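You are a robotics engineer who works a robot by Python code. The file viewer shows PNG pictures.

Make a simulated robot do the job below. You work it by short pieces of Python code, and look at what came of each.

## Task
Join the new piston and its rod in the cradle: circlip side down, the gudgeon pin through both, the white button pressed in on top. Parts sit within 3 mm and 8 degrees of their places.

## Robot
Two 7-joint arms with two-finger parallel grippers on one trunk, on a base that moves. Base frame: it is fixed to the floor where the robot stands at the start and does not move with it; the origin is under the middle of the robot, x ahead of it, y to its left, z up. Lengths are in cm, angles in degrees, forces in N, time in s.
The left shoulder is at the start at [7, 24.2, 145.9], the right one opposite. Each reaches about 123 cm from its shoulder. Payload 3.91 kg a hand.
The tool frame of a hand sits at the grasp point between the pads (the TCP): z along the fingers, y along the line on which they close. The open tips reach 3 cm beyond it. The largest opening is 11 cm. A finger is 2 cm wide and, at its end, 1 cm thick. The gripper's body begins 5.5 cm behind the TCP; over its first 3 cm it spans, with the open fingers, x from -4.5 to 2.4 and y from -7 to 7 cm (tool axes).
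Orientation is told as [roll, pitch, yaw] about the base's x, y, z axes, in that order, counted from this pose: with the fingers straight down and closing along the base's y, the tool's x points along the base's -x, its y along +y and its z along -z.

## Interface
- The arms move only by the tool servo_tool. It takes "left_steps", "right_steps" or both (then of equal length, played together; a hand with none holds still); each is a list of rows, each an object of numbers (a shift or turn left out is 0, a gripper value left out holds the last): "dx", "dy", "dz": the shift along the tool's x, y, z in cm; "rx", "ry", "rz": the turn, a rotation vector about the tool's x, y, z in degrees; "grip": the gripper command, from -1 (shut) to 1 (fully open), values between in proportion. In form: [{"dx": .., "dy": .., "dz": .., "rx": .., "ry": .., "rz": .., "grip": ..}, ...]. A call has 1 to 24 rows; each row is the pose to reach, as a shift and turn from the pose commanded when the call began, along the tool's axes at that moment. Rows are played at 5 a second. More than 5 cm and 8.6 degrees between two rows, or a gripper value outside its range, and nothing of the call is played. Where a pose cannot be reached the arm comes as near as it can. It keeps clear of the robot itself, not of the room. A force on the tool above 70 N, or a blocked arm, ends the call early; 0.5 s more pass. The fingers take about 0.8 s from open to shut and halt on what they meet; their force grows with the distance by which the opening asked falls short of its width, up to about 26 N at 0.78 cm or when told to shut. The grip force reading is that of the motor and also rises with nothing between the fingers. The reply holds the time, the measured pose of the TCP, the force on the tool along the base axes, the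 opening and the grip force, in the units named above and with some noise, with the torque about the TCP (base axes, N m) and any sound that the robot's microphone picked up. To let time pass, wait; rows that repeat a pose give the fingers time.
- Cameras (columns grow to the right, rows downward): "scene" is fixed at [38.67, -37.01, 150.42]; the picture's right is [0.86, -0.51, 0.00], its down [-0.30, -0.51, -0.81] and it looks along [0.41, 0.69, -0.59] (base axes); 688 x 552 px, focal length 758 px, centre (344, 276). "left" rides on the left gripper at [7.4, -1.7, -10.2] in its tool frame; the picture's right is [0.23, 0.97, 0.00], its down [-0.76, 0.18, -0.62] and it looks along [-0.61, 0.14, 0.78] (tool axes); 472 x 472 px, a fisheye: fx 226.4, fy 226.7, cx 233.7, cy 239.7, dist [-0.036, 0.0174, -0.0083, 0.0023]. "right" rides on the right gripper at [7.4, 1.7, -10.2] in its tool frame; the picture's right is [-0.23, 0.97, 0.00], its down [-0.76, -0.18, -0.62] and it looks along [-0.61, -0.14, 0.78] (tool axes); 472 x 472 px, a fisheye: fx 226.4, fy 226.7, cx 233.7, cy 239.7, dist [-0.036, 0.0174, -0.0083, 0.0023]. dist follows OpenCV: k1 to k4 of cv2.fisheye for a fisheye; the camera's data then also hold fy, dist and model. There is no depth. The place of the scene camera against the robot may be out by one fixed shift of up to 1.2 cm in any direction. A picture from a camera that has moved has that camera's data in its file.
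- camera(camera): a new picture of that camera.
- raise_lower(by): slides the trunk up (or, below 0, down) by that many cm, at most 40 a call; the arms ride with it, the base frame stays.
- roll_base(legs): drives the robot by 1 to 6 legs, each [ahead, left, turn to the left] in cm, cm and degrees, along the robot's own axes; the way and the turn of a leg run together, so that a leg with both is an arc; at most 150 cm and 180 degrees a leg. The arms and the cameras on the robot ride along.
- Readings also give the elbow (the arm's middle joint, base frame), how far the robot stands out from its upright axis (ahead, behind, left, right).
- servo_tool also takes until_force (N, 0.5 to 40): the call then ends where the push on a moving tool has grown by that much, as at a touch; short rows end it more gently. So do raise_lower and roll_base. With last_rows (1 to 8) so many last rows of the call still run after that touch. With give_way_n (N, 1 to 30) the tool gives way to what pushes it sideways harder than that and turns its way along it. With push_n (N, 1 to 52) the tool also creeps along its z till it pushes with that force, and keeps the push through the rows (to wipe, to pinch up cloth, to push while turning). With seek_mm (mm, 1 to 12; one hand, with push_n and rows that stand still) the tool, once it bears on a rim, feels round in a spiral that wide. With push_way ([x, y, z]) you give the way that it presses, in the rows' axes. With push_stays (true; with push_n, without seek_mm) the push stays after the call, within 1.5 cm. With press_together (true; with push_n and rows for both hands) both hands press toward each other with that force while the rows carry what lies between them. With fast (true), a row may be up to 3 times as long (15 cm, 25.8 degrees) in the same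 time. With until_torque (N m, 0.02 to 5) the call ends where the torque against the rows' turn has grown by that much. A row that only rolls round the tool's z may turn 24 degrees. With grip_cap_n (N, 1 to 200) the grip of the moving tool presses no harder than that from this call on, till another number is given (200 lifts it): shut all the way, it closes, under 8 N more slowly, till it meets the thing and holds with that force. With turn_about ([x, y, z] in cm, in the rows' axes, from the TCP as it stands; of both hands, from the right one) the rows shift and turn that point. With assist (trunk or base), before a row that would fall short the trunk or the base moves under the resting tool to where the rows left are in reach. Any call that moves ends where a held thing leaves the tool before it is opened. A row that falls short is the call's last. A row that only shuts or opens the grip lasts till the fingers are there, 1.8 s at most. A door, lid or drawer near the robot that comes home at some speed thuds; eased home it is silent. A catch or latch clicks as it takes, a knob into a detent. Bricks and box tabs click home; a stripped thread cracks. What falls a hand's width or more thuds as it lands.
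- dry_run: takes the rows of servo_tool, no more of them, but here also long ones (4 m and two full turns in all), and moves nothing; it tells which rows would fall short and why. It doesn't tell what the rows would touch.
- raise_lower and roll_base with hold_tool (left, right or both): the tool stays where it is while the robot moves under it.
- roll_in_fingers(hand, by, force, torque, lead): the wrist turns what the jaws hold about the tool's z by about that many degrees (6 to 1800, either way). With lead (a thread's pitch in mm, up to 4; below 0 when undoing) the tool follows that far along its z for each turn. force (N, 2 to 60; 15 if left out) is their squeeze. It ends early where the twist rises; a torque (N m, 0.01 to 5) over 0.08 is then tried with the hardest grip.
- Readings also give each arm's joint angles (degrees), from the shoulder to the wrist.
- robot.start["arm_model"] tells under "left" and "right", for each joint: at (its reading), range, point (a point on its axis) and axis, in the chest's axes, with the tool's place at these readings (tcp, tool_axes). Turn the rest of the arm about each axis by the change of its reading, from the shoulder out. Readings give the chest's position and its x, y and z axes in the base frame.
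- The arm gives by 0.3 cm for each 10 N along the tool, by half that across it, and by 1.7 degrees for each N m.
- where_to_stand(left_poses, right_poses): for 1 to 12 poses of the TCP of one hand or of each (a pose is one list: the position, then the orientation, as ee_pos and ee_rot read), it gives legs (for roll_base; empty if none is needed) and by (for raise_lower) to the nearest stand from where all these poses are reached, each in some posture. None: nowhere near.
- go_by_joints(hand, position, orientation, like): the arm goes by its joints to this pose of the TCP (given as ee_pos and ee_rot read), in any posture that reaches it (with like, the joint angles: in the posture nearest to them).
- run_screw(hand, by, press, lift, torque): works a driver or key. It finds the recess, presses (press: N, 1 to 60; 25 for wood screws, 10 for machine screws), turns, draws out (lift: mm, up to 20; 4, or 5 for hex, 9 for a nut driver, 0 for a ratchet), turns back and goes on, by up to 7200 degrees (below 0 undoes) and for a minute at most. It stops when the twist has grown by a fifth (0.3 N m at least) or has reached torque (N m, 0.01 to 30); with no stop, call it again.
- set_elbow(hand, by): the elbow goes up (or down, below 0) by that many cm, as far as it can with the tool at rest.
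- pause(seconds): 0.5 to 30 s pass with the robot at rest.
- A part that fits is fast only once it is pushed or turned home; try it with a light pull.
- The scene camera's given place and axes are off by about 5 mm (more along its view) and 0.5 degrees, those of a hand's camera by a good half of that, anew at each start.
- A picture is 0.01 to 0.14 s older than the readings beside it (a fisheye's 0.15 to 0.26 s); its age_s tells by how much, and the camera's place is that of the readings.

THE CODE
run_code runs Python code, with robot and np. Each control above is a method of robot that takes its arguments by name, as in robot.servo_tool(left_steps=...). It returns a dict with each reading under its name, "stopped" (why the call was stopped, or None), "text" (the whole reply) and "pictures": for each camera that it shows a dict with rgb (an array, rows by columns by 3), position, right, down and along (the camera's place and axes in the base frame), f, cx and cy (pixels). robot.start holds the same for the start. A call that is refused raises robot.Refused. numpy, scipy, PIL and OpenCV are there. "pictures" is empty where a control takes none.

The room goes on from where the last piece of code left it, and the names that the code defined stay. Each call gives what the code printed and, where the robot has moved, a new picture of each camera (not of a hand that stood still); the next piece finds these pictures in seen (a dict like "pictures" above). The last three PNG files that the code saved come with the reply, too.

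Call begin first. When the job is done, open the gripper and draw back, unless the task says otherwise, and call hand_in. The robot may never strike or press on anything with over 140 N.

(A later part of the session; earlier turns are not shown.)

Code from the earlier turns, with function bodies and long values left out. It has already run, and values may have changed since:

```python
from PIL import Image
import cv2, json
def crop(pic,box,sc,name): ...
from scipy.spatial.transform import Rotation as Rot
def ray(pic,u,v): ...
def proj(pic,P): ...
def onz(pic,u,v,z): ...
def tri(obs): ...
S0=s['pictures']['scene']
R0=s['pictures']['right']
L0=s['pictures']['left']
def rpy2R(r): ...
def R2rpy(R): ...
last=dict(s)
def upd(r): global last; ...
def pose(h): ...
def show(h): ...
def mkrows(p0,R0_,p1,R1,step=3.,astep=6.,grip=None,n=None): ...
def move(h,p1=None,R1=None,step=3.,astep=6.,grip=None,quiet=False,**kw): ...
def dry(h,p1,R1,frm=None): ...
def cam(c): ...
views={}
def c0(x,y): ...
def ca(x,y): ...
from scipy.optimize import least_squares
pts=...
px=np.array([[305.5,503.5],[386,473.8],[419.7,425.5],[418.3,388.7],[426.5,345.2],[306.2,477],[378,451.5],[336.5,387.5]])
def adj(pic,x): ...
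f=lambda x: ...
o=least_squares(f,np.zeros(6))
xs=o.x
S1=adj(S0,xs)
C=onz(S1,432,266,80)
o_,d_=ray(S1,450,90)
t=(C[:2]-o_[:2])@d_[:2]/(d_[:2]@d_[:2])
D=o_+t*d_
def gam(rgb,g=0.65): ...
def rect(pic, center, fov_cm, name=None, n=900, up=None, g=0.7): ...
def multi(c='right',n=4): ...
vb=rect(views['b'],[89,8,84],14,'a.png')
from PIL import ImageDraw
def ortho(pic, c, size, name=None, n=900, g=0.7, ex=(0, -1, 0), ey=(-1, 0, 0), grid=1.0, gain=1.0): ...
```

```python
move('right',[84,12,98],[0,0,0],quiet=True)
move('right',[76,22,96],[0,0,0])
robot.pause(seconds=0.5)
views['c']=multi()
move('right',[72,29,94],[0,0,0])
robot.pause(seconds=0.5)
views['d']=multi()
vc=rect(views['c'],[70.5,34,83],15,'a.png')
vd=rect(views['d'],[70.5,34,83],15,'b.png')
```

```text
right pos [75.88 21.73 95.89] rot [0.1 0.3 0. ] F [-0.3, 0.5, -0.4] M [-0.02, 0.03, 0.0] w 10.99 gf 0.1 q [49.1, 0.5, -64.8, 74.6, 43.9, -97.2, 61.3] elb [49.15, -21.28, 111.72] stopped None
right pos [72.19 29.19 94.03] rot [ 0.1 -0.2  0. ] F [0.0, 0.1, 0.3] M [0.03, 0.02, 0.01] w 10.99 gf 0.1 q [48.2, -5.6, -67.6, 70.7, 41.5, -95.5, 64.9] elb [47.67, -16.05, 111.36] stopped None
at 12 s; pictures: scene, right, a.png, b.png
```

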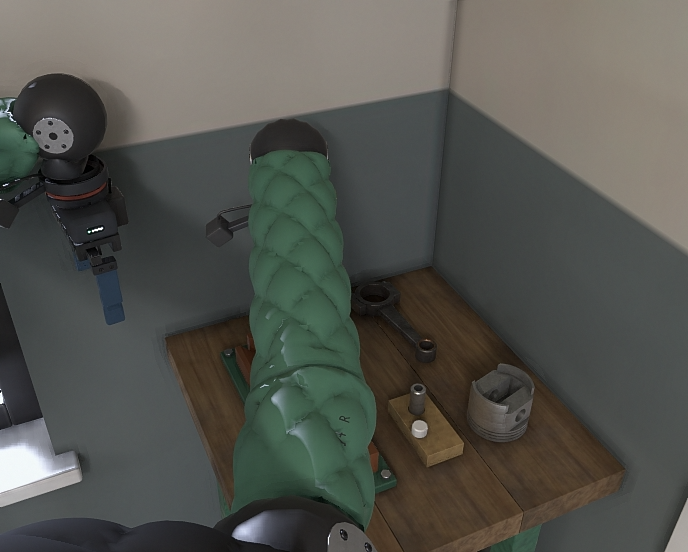

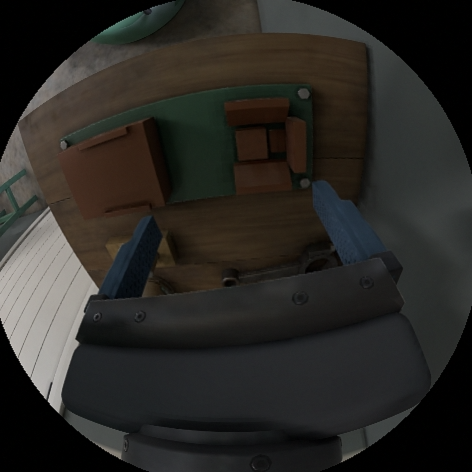

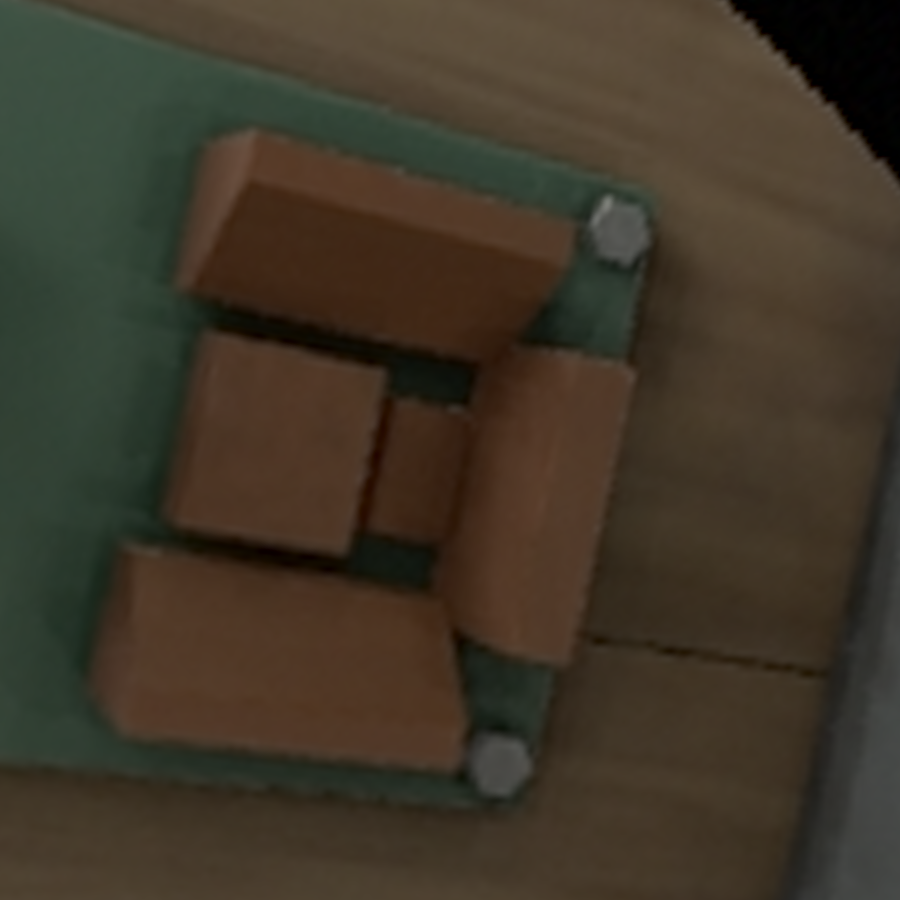

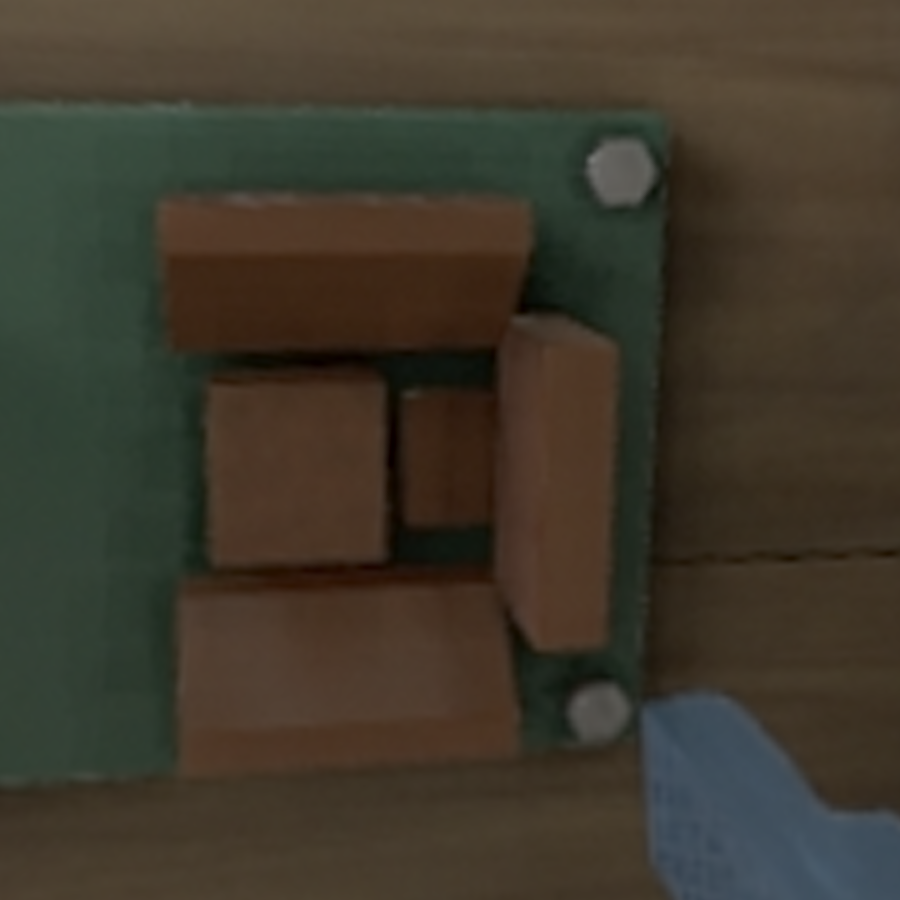

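```python
crop(seen['scene'],(450,345,560,455),8,'c.png')
move('right',[70,27,94],[0,0,84])
robot.pause(seconds=0.5)
views['e']=multi()
move('right',[70,22,94],[25,0,0] if False else Rot.from_euler('z',84,degrees=True).as_matrix()@rpy2R([0,-15,0]))
robot.pause(seconds=0.5)
views['f']=multi()
ve=rect(views['e'],[70.5,34,83],15,'a.png')
vf=rect(views['f'],[70.5,34,83],15,'b.png')
```

```text
right pos [70.   26.88 94.23] rot [-0.1  0.2 84.3] F [-0.2, 0.5, 0.5] M [-0.02, 0.01, 0.04] w 10.99 gf 0.0 q [56.4, 0.0, -81.4, 76.4, 55.1, -89.2, -10.4] elb [52.31, -20.53, 116.77] stopped None
right pos [69.81 21.87 93.78] rot [  0.1 -15.3  83.8] F [0.2, -0.4, 0.3] M [0.0, 0.01, 0.01] w 10.99 gf 0.1 q [51.4, 9.7, -76.4, 86.5, 54.9, -77.4, -12.8] elb [49.71, -29.86, 112.58] stopped None
at 18 s; pictures: scene, right, c.png, a.png, b.png
```

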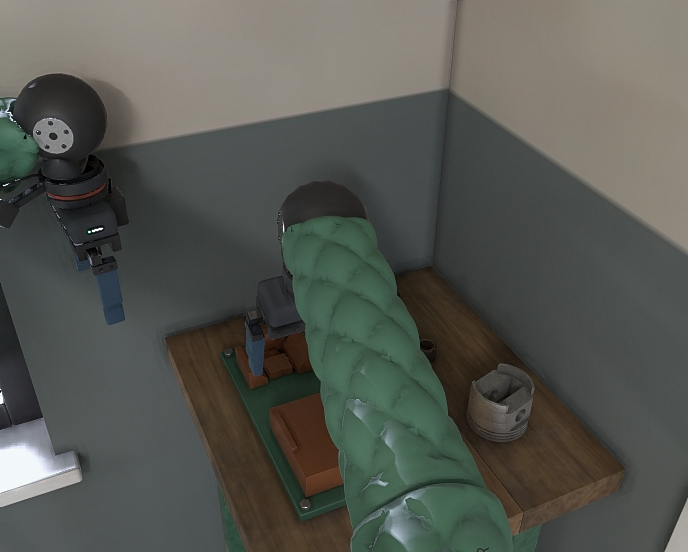

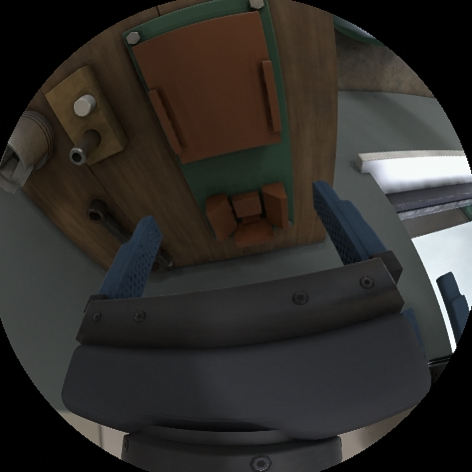

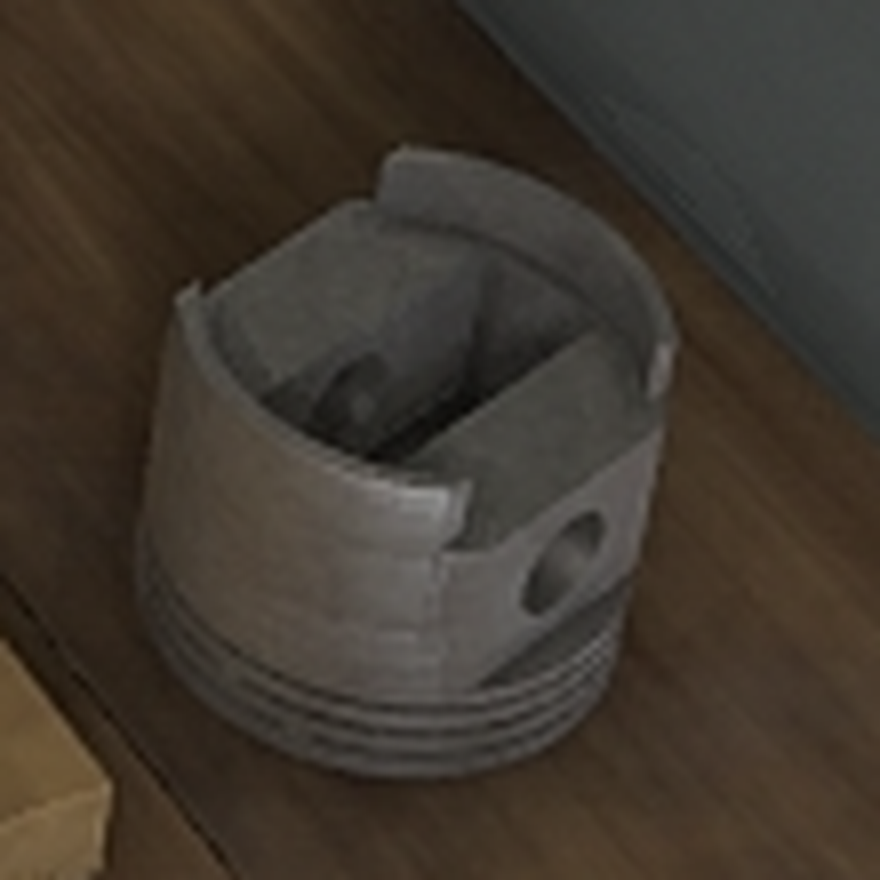

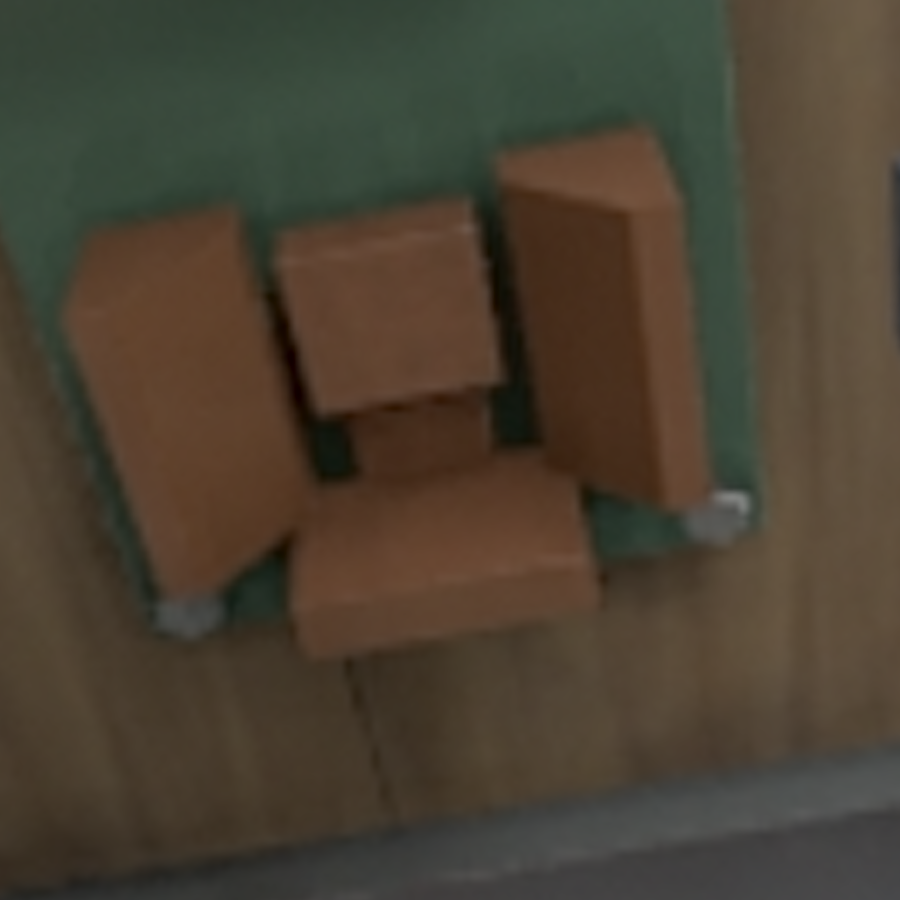

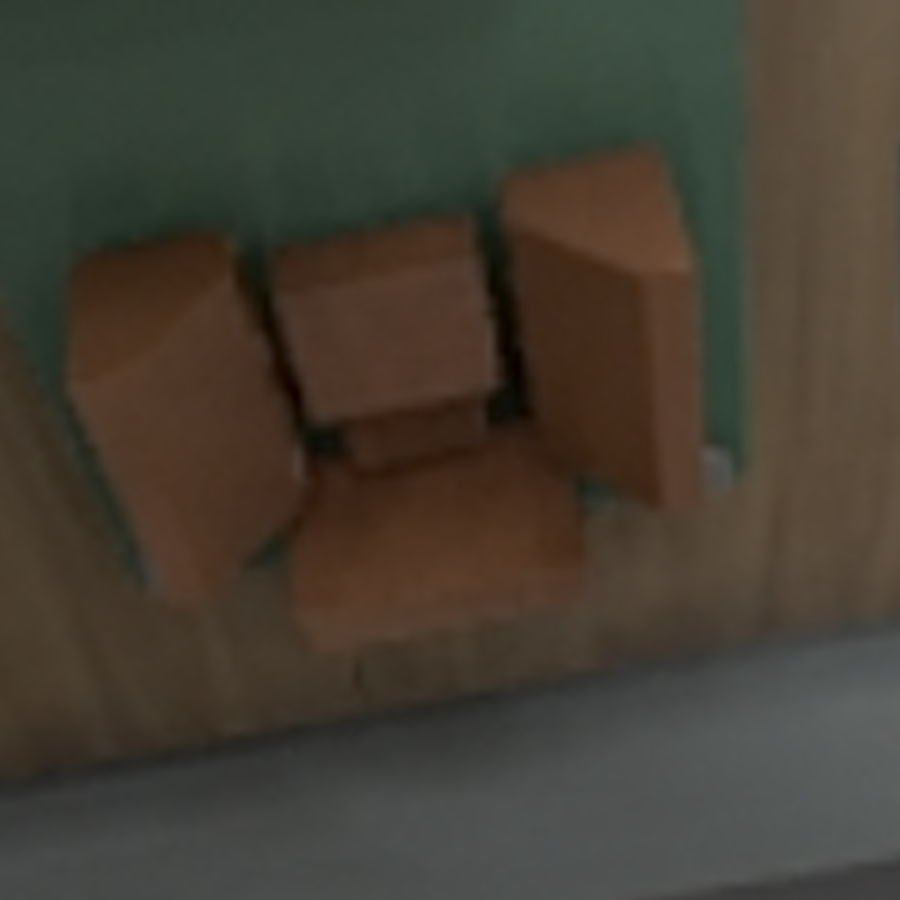

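```python
wc=rect(views['c'],[69,16,84],18,'a.png')
wd=rect(views['d'],[69,16,84],18,'b.png')
wf=rect(views['f'],[69,16,84],18,'c.png')
```

```text
at 18 s; pictures: a.png, b.png, c.png
```

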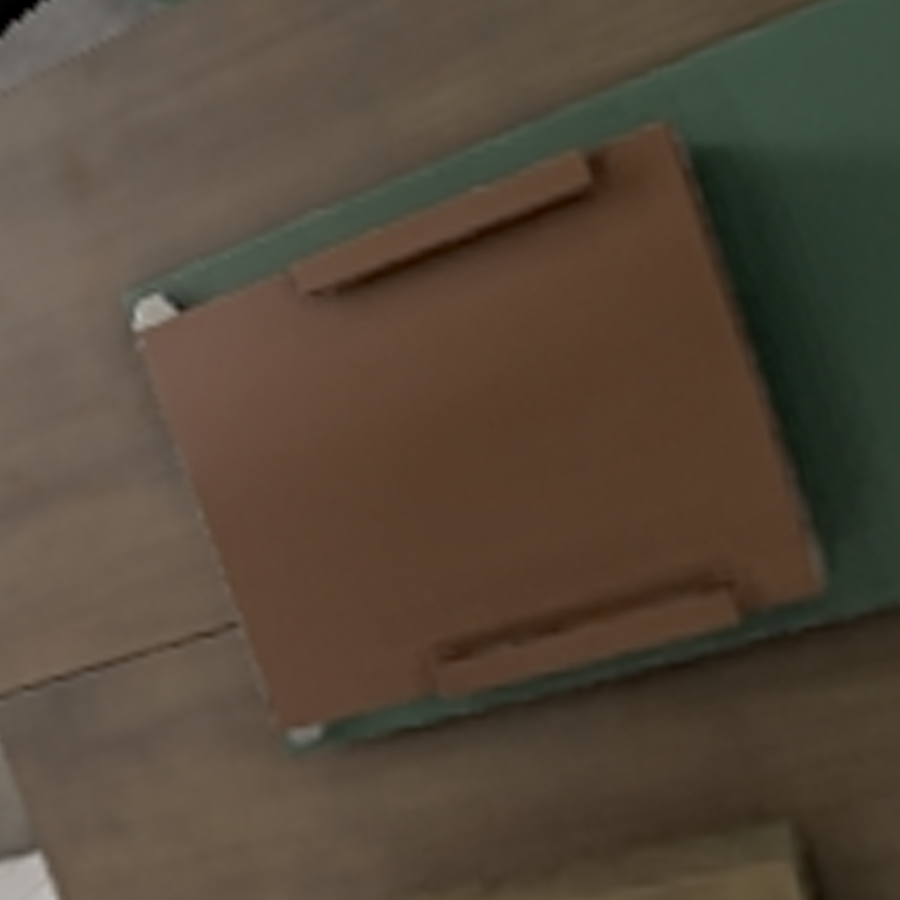

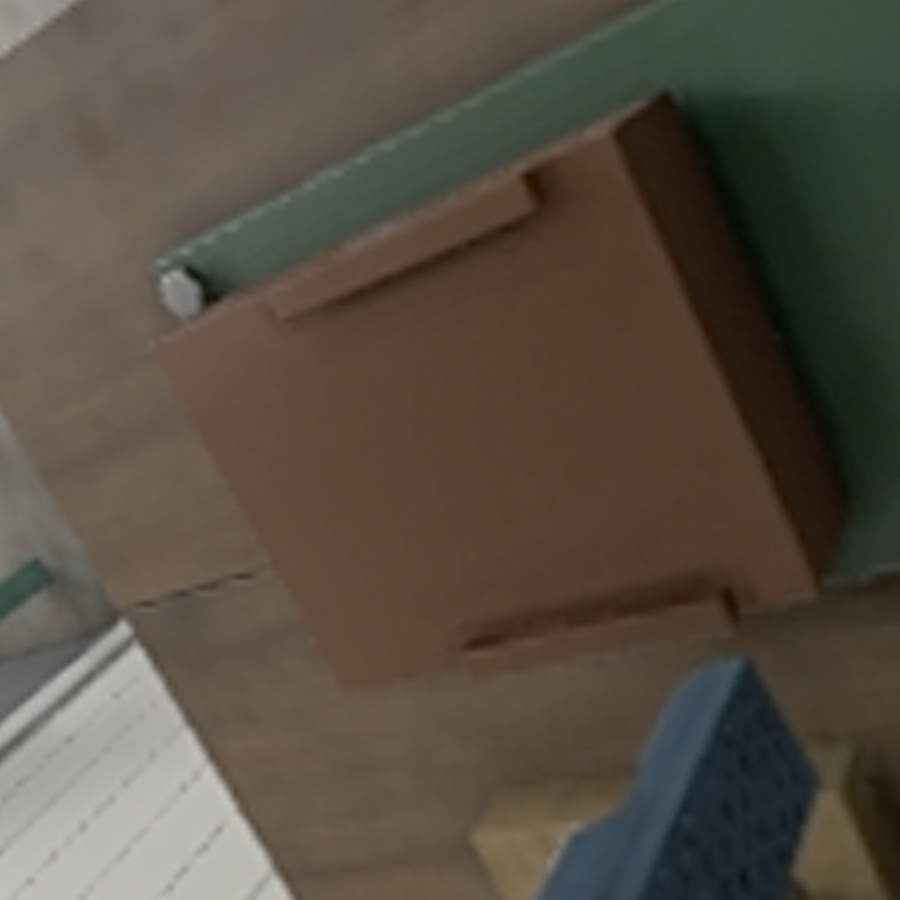

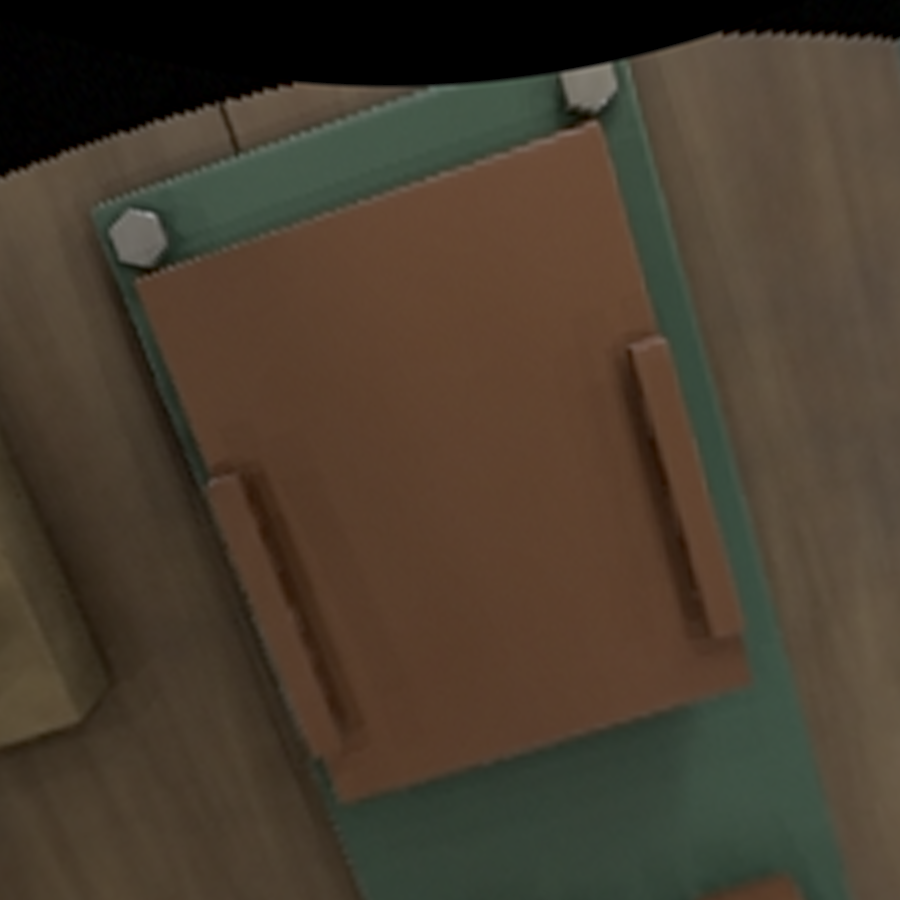

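```python
def back(vp,pic,u,v):
    o,d=ray(vp,u,v);return proj(pic,o+d*10)[0]
V={'vc':(vc,'c'),'vd':(vd,'d'),'ve':(ve,'e'),'vf':(vf,'f'),'wc':(wc,'c'),'wd':(wd,'d'),'wf':(wf,'f')}
views['0']=R0
O={
'boltA':dict(vc=(620,231),vd=(620,171),ve=(718,522)),
'boltB':dict(vc=(499,765),vd=(599,712),ve=(189,617),a=ca(1119,266)),
'p1':dict(vc=(203,333),vd=(208,383),ve=(477,226),vf=(479,258)),
'p2':dict(vc=(388,370),vd=(386,379),ve=(502,382),vf=(500,388)),
'p3':dict(vc=(348,556),vd=(387,562),ve=(319,417),vf=(310,423)),
'p4':dict(vc=(168,522),vd=(212,567),ve=(280,263),vf=(280,293)),
'v1':dict(vc=(254,130),vd=(159,203),ve=(682,203),vf=(694,268)),
'v2':dict(vc=(250,182),vd=(162,254),ve=(630,211),vf=(645,274)),
'v3':dict(vc=(570,263),vd=(531,253),ve=(667,510),vf=(663,511)),
'v4':dict(vc=(577,220),vd=(532,204),ve=(711,500),vf=(703,503)),
'w1':dict(vc=(118,735),vd=(179,775),ve=(64,318),vf=(70,392)),
'w4':dict(vc=(462,772),vd=(521,753),ve=(165,602)),
's1':dict(vd=(548,346),ve=(590,562),vf=(583,560)),
's2':dict(vc=(636,368),vd=(617,345),ve=(597,604)),
's3':dict(vc=(570,667),vd=(606,648),ve=(308,660),vf=(312,650)),
's4':dict(vc=(508,657),vd=(539,651),ve=(297,613),vf=(300,613)),
'b1':dict(wc=(138,336),wd=(154,347),wf=(600,122),a=ca(529,75),o=c0(464,184)),
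'b2':dict(wc=(281,732),wd=(345,691),wf=(136,280),a=ca(556,260),o=c0(470,441)),
'b3':dict(wc=(820,596),wd=(818,598),wf=(341,803),a=ca(842,231),o=c0(692,487)),
'b4':dict(wc=(664,124),wd=(609,131),wf=(750,683),a=ca(817,43)),
'bolt2':dict(wd=(181,293),wf=(589,87),a=ca(516,87),o=c0(384,164)),
'bolt3':dict(wf=(138,238),a=ca(550,277),o=c0(392,437)),
'r1':dict(wc=(583,150),wd=(518,172),wf=(742,631)),
'r2':dict(wc=(741,622),wd=(727,636),wf=(312,758)),
'r3':dict(wc=(441,698),wd=(478,677),wf=(208,484)),
'button':dict(a=ca(645,397),o=c0(482,629),b=(271.5,64.3),f=(82,104.5)),
'pin':dict(a=ca(733,433),o=c0(584,699),b=(319.7,80.7),f=(77.7,156)),
}
obs=[]
for nm,d in O.items():
    for k,(u,v) in d.items():
        if k in V: vk=V[k][1];uv=back(V[k][0],views[vk],u,v)
        else: vk='0' if k=='o' else k;uv=np.array([u,v])
        obs.append((nm,vk,uv))
def cadj(pic,x):
    # x: shift and rotvec in the camera's own axes
    B=np.array([pic['right'],pic['down'],pic['along']]).T
    q=dict(pic);q['position']=np.array(pic['position'])+B@x[:3]
    B2=B@Rot.from_rotvec(x[3:6],degrees=True).as_matrix()
    q['right'],q['down'],q['along']=B2.T
    return q
def bundle(obs):
    names=sorted({o[0] for o in obs});vks=sorted({o[1] for o in obs})
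    P0=np.array([tri([(views[vk],*uv) for n,vk,uv in obs if n==nm])[0] for nm in names])
    def res(x):
        xc=x[:6];xv=x[6:6+6*len(vks)].reshape(-1,6);P=x[6+6*len(vks):].reshape(-1,3)
        cams={vk:cadj(views[vk],xc+xv[i]) for i,vk in enumerate(vks)}
        r=[(proj(cams[vk],P[names.index(n)])[0]-uv)/0.4 for n,vk,uv in obs]
        return np.r_[np.ravel(r),xc[:3]/0.2,xc[3:]/0.3,(xv[:,:3]/0.04).ravel(),(xv[:,3:]/0.08).ravel()]
    o=least_squares(res,np.r_[np.zeros(6+6*len(vks)),P0.ravel()],loss='soft_l1')
    P=o.x[6+6*len(vks):].reshape(-1,3)
    print('cam',o.x[:6],'rms px',np.sqrt(np.mean(o.fun[:2*len(obs)]**2))*0.4);print(dict(zip(vks,o.x[6:6+6*len(vks)].reshape(-1,6))))
    return o.x[:6],dict(zip(names,P))
xc,PT=bundle(obs)
ang=np.arctan2(*(PT['boltA']+PT['boltB']-PT['bolt2']-PT['bolt3'])[1::-1]);print(np.degrees(ang))
cy_=np.array([np.cos(ang),np.sin(ang),0]);cx_=np.cross(cy_,[0,0,1]);Cc=(PT['p1']+PT['p2']+PT['p3']+PT['p4'])/4
for k,v in PT.items():print(k,v,np.array([(v-Cc)@cx_,(v-Cc)@cy_]))
```

```text
cam [ 0.07 -0.15 -0.17  0.    0.21  0.01] rms px 0.3768740763270684
{'0': array([-0.  , -0.01, -0.  ,  0.02,  0.  , -0.02]), 'a': array([ 0.01, -0.07,  0.  ,  0.06,  0.03,  0.02]), 'b': array([-0.01,  0.04,  0.03, -0.07, -0.01,  0.  ]), 'c': array([ 0.05, -0.01, -0.02,  0.02,  0.01,  0.1 ]), 'd': array([-0.03,  0.01,  0.01, -0.03, -0.11, -0.02]), 'e': array([-0.01,  0.01, -0.01, -0.01,  0.01, -0.  ]), 'f': array([ 0.  ,  0.01, -0.01,  0.  ,  0.06, -0.04])}
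83.89936060359211
b1 [63.89 11.37 84.67] [ -4.45 -20.81]
b2 [72.71 10.38 84.66] [  4.43 -20.86]
b3 [73.98 21.7  84.71] [ 4.48 -9.47]
b4 [65.14 22.67 84.62] [-4.41 -9.45]
bolt2 [63.19 10.29 81.73] [ -5.03 -21.96]
bolt3 [73.21  9.27 81.71] [  5.04 -21.92]
boltA [66.17 37.65 81.96] [-4.98  5.56]
boltB [76.08 36.6  81.94] [4.99 5.57]
button [79.83 12.09 83.26] [ 11.32 -18.4 ]
p1 [68.8  30.3  82.47] [-1.58 -1.47]
p2 [69.12 33.24 82.47] [-1.57  1.48]
p3 [72.29 32.91 82.47] [1.62 1.49]
p4 [71.89 29.93 82.48] [ 1.53 -1.51]
pin [81.84 15.57 85.61] [ 12.95 -14.73]
r1 [64.95 21.23 85.18] [ -4.44 -10.9 ]
r2 [73.78 20.18 85.41] [  4.44 -11.  ]
r3 [73.16 14.32 85.1 ] [  4.46 -16.9 ]
s1 [68.5  35.56 84.65] [-2.44  3.73]
s2 [68.6  36.68 84.54] [-2.45  4.85]
s3 [73.55 36.14 84.66] [2.52 4.84]
s4 [73.38 35.   84.71] [2.48 3.69]
v1 [65.75 30.04 84.14] [-4.58 -2.05]
v2 [66.49 30.   84.07] [-3.85 -2.02]
v3 [67.07 35.53 84.05] [-3.85  3.55]
v4 [66.35 35.61 84.01] [-4.58  3.54]
w1 [74.82 29.01 84.25] [ 4.55 -2.12]
w4 [75.56 34.71 83.96] [4.67 3.63]
at 18 s; pictures: none, as the robot has not moved
```

```python
def look(key,n=4,c='right'):
    upd(robot.pause(seconds=0.5))
    views[key]=multi(c,n);views[key]['tcp']=pose(c)
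    return CV(key)
def CV(key): return cadj(views[key],xc)
move('right',[80,12,97],[0,0,84],quiet=True)
move('right',[87,1,93],[0,0,84])
g=look('g')
vg=rect(g,[91,10,83],12,'a.png')
move('right',[86,16,94],[0,0,0])
h=look('h')
vh=rect(h,[91,10,83],12,'b.png')
uh=rect(h,[81,14,83],12,'c.png')
```

```text
right pos [87.25  1.36 92.86] rot [-0.2  0.1 83.8] F [0.5, 0.1, 0.5] M [-0.01, -0.01, 0.04] w 10.99 gf 0.0 q [59.6, 16.1, -76.6, 69.8, 60.8, -83.3, -32.0] elb [52.92, -35.96, 119.57] stopped None
right pos [85.54 15.94 93.89] rot [-0.2  0.1  0.2] F [-0.3, 0.3, 0.6] M [-0.01, -0.01, -0.01] w 10.99 gf 0.0 q [54.9, 1.6, -66.5, 61.9, 49.0, -90.1, 52.4] elb [51.9, -22.46, 115.74] stopped None
at 25 s; pictures: scene, right, a.png, b.png, c.png
```

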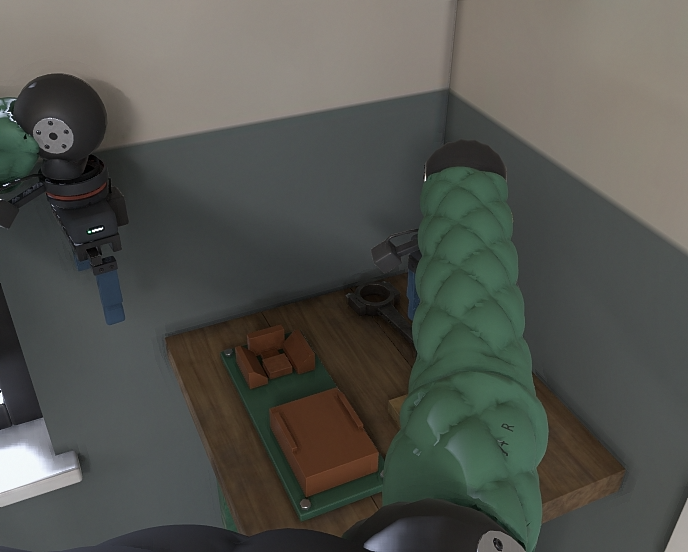

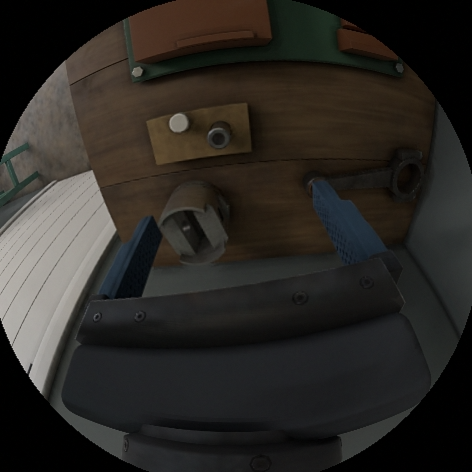

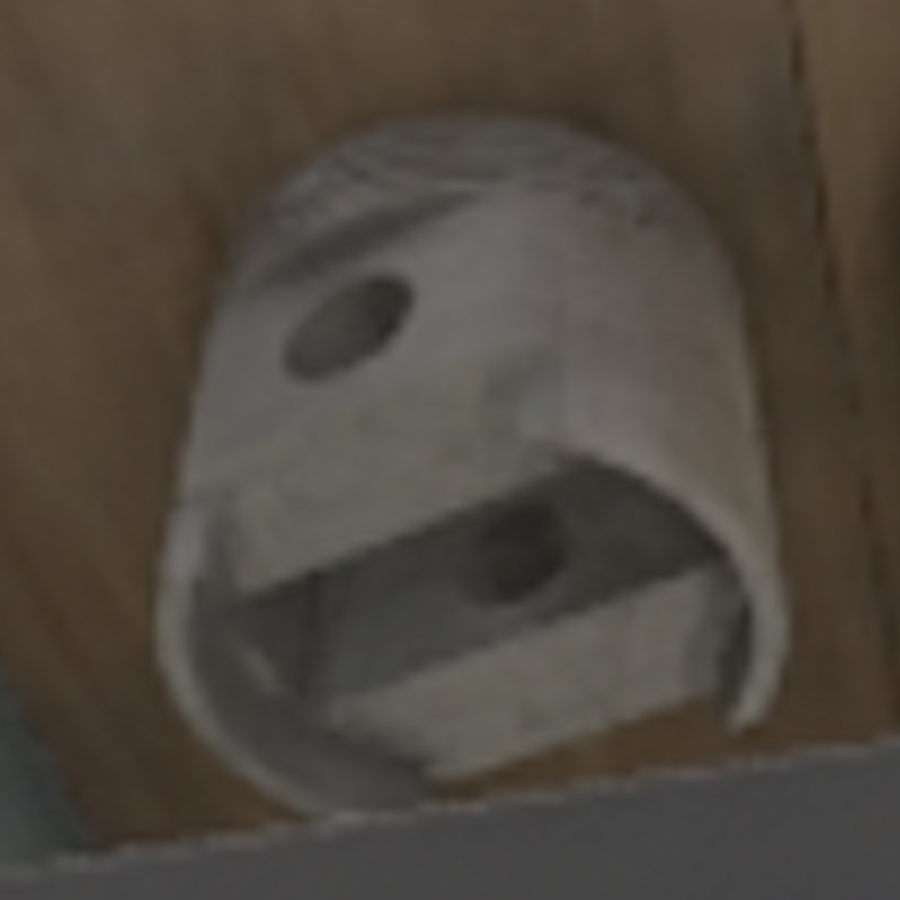

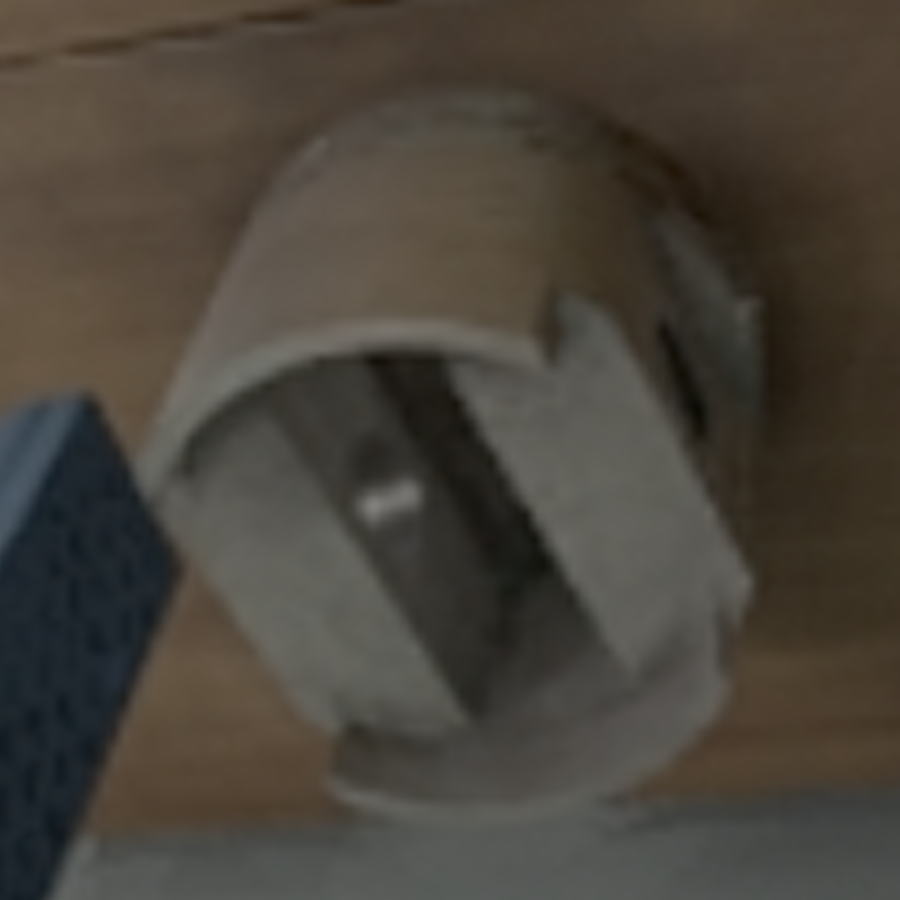

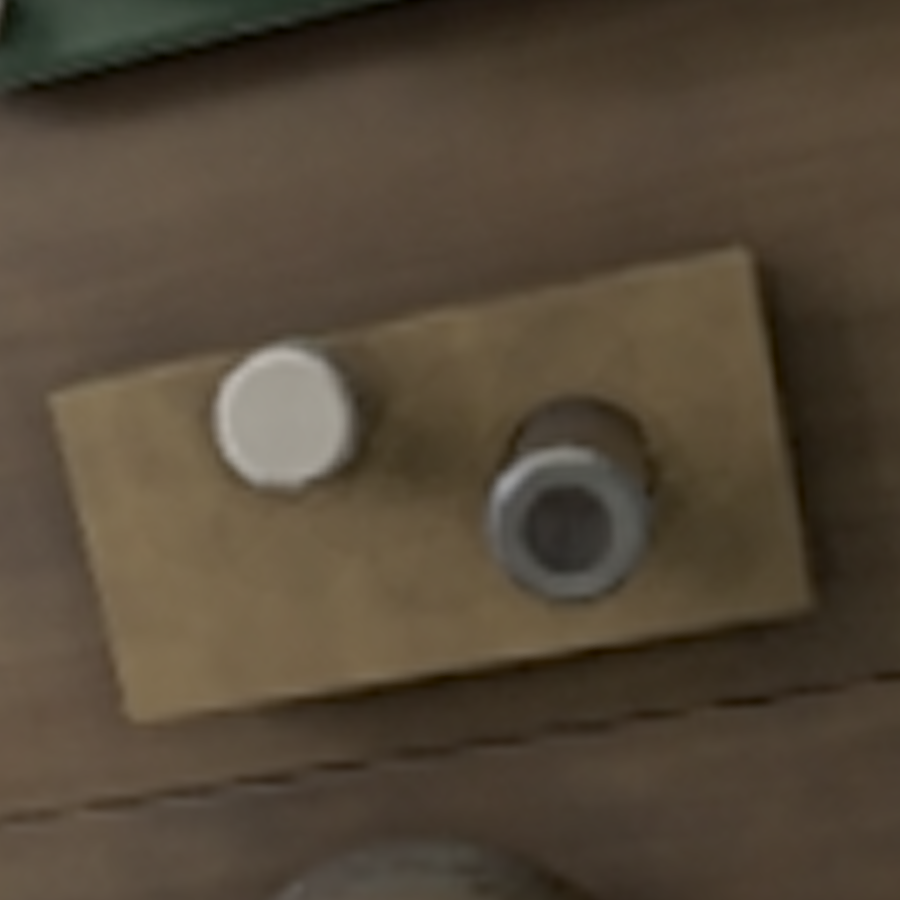

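```python
vb2=dict(vb)
def vp2(vp,key,u,v): return (CV(key),*back(vp,views[key],u,v))
print('skirt -x+y',tri([(vg,742,728),(vh,545,360),vp2(vb,'b',772,378)]))
print('skirt +x-y',tri([(vg,187,512),(vh,332,783),vp2(vb,'b',510,795)]))
print('slot +x-y',tri([(vg,235,600),(vh,467,722),vp2(vb,'b',598,748)]))
print('slot +x+y',tri([(vg,322,705),(vh,635,673),vp2(vb,'b',745,702)]))
print('bore',tri([(vg,350,328),(S1,450+565/8-.5,345+565/8-.5)]))
def circ(c,a,b,r,t0=0,t1=360,n=60):
    t=np.radians(np.linspace(t0,t1,n))[:,None];return np.array(c)+r*(np.cos(t)*np.array(a)+np.sin(t)*np.array(b))
PM=dict(R=3.8,fl=3.1,H=6.2,hb=5.2,hp=3.5,rb=0.9,sl=1.1,hr=2.0)
def piston_lines(o,ax,ay,az,m=None):
    # o crown centre, ax thrust axis, ay pin axis, az crown->skirt
    m=m or PM;R=m['R'];L=[circ(o,ax,ay,R),circ(o+az*m['hr'],ax,ay,R)]
    a=np.degrees(np.arcsin(2.6/R));xf=np.sqrt(R*R-m['fl']**2)
    for sg in(1,-1):
        L.append(circ(o+az*m['H'],sg*ax,ay,R,-a,a))
        L.append(circ(o+az*m['hp']+sg*ay*m['fl'],ax,az,m['rb']))
        L.append(np.array([o+az*m['hb']+sg*ay*m['fl']+k*xf*ax for k in(-1,1)]))
        L.append(np.array([o+az*m['hb']+sg*ay*m['sl']+k*3.2*ax for k in(-1,1)]))
        L.append(circ(o+az*m['hp']+sg*ay*m['sl'],ax,az,m['rb']))
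    return L
def draw(vp,L,name,col=(255,255,0)):
    I=Image.fromarray(vp['rgb'].astype(np.uint8));d=ImageDraw.Draw(I)
    for l in L: d.line([tuple(p) for p in proj(vp,l)],fill=col,width=1)
    if name:I.save(name)
    return I
def yawv(a): a=np.radians(a);return np.array([np.cos(a),np.sin(a),0])
Z=np.array([0,0,1.])
po=np.array([90.85,10.3,80.0]);py=8
L=piston_lines(po,yawv(py),yawv(py+90),Z)
draw(vg,L,'a.png');draw(vh,L,'b.png');vb3=rect(CV('b'),[91,10,83],12);draw(vb3,L,'c.png')
```

```text
skirt -x+y (array([87.95, 12.68, 86.51]), [0.08, 0.06, 0.13])
skirt +x-y (array([93.71,  7.9 , 85.89]), [0.36, 0.17, 0.27])
slot +x-y (array([93.73,  9.62, 85.31]), [0.02, 0.01, 0.03])
slot +x+y (array([93.52, 12.  , 85.14]), [0.03, 0.03, 0.05])
bore (array([91.07,  6.71, 84.09]), [0.19, 0.19])
at 25 s; pictures: a.png, b.png, c.png
```

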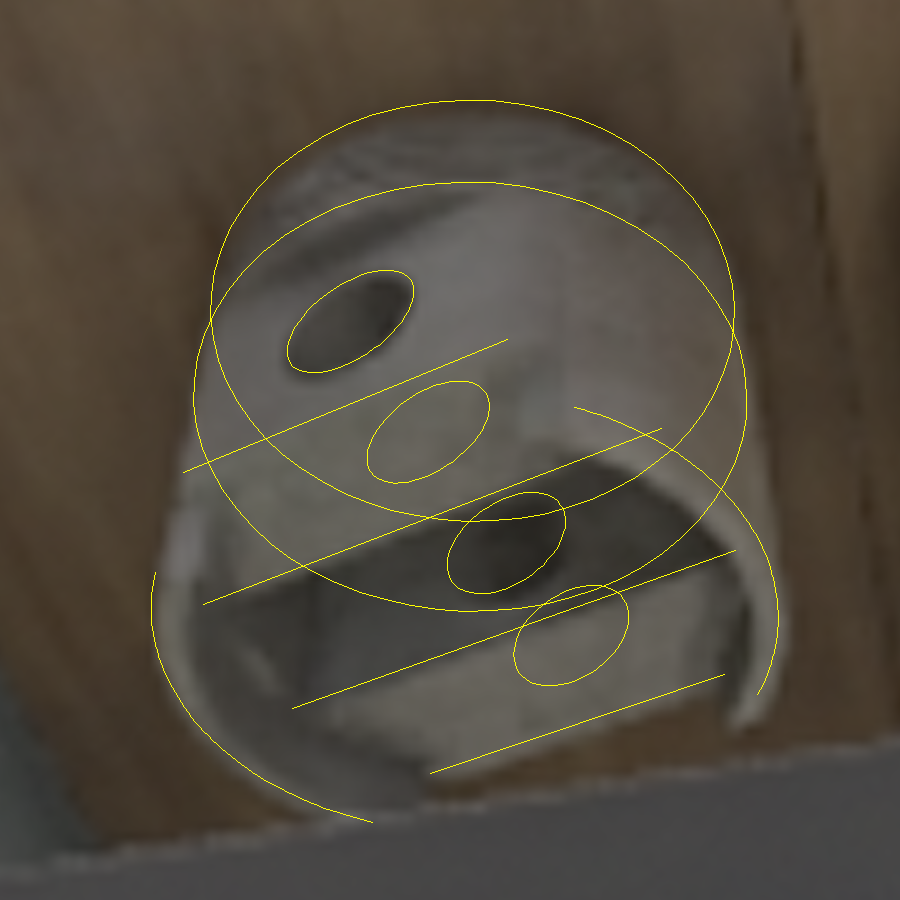

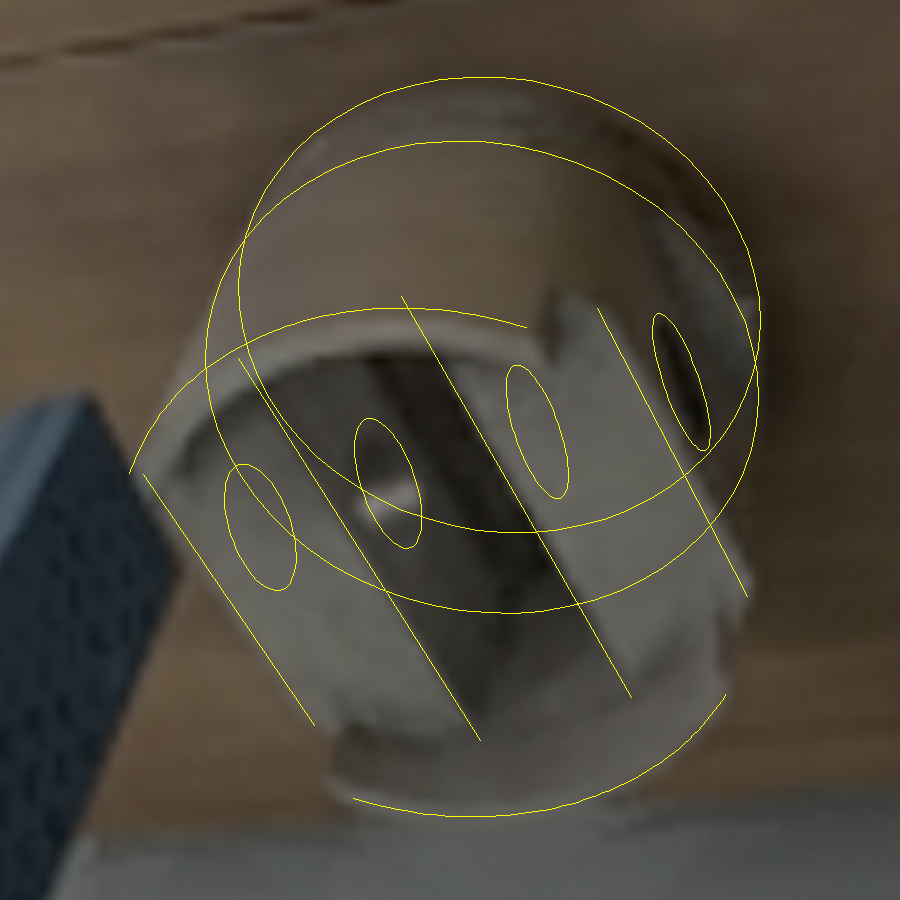

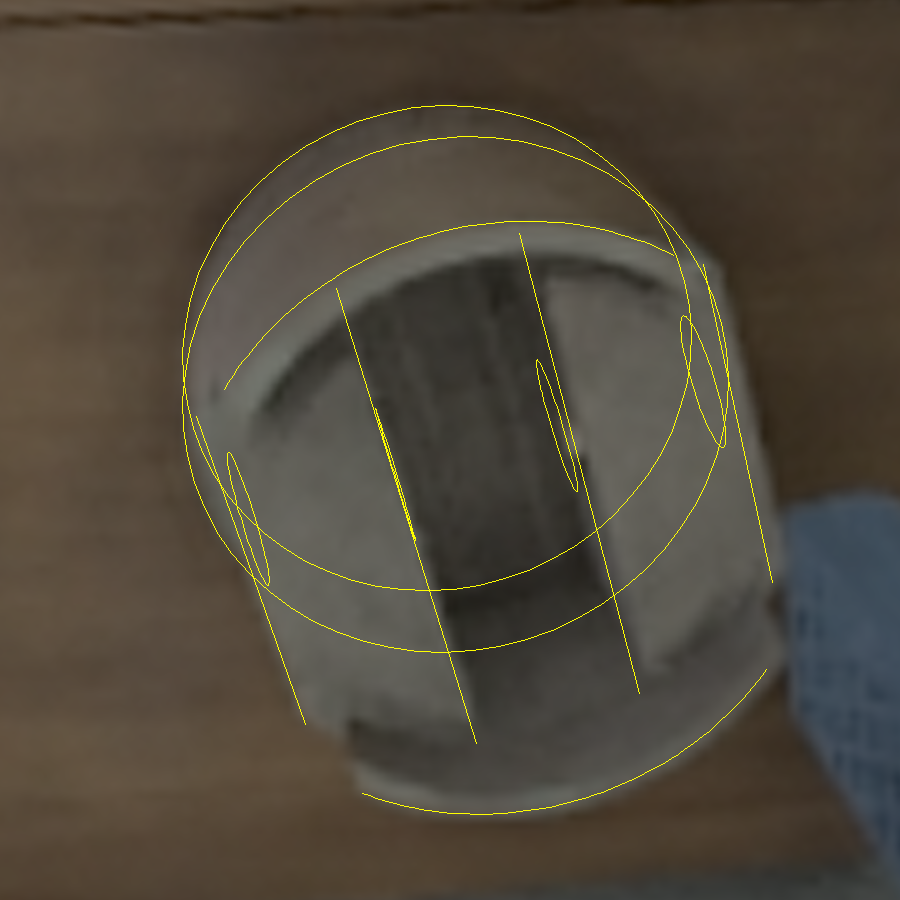

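```python
PM.update(R=3.8,fl=3.15,H=6.3,hb=5.25,hp=3.55,sl=1.18)
def YP(yaw,pitch): return rpy2R([0,pitch,yaw])
def dryseq(h,seq,nper=3):
    p0,R0_=pose(h);rows=[];pp,RR=p0,R0_
    for p,R in seq:
        rv=Rot.from_matrix(RR.T@R).as_rotvec()
        for i in range(1,nper+1):
            t=i/nper
            rows+=mkrows(p0,R0_,pp+(np.array(p)-pp)*t,RR@Rot.from_rotvec(rv*t).as_matrix(),n=1)
        pp,RR=np.array(p,float),R
    print(robot.dry_run(**{h+'_steps':rows})['text'])
CY=83.9
dryseq('right',[([90.8,10.4,86],YP(8,0)),([87,5,86],YP(-20,0)),([85,-1,93],YP(70,-45)),([87,5,85],YP(70,-45)),([78,8,98],YP(0,0)),([70,22,97],YP(CY-180,45)),([70.3,29.5,87],YP(CY-180,45))])
dryseq('right',[([85,-1,93],YP(70,-45)),([87,5,85],YP(70,-45)),([70,22,97],YP(CY,-45)),([70.3,29.5,87],YP(CY,-45))])
dryseq('right',[([91,33,92],YP(CY,0)),([91,33,83],YP(CY,0)),([69.5,23,88],YP(CY,0))])
dryseq('right',[([91,33,92],YP(CY-180,0)),([91,33,83],YP(CY-180,0)),([69.5,23,88],YP(CY-180,0))])
```

```text
every row is in reach
every row is in reach
right hand would fall short: row 3, 4, 5, 6, 7 (row 3: joint 2 at its end (1 is at the shoulder); short by 4.1 cm and 19.0 degrees; another posture of the arm reaches the last pose; with assist the robot looks for a place from which the rows are in reach)
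right hand would fall short: row 3, 4, 5, 6, 7 (row 3: joint 2 at its end (1 is at the shoulder); short by 4.2 cm and 23.0 degrees; another posture of the arm reaches the last pose; with assist the robot looks for a place from which the rows are in reach)
at 25 s; pictures: scene
```

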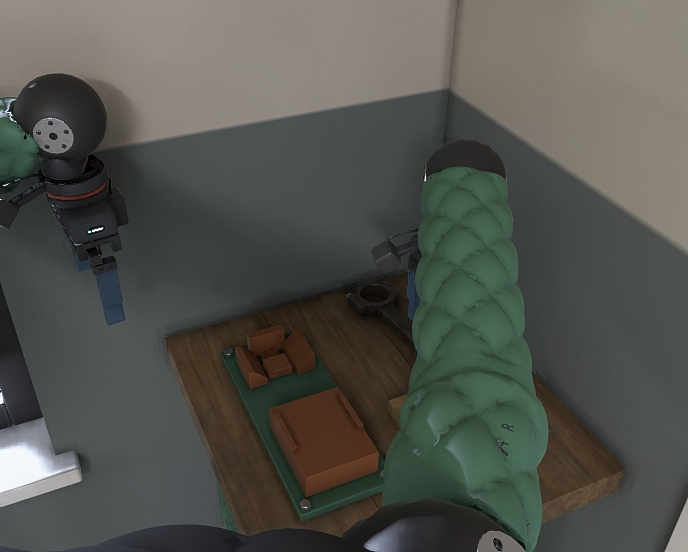

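```python
def fine(h,p1,R1,tol=0.06,it=3,**kw):
    R1=np.array(R1,float)
    if R1.shape==(3,):R1=rpy2R(R1)
    move(h,p1,R1,quiet=True,**kw)
    if last['stopped']: show(h);return
    for i in range(it):
        p,R=pose(h)
        if np.linalg.norm(p-p1)<tol*1.5 and np.degrees(Rot.from_matrix(R.T@R1).magnitude())<0.3:break
        move(h,p1,R1,quiet=True)
    show(h)
def G(w): return float(np.clip(w/5.5-1,-1,1))
fine('right',[90.8,10.42,92],YP(8,0),grip=G(9))
i1=look('i')
vi=rect(i1,[90.8,10.4,84],14)
draw(vi,piston_lines(np.array([90.8,10.42,80]),yawv(8),yawv(98),Z),'a.png')
fine('right',[90.8,10.42,85.8],YP(8,0),step=1.5,until_force=6)
```

```text
right pos [90.78 10.47 92.04] rot [-0.1  0.4  7.7] F [0.1, -0.1, 0.2] M [-0.01, 0.02, -0.03] w 8.99 gf 0.2 q [57.2, 2.6, -66.9, 53.8, 51.6, -85.7, 38.0] elb [53.26, -23.32, 117.91] stopped None
right pos [90.75 10.26 85.95] rot [ 0.2 -0.4  7.8] F [-0.3, -0.9, -1.2] M [-0.02, -0.01, -0.01] w 8.99 gf 0.1 q [54.8, 0.6, -67.1, 47.6, 49.6, -80.1, 35.2] elb [52.09, -21.33, 116.04] stopped None
at 34 s; pictures: scene, right, a.png
```

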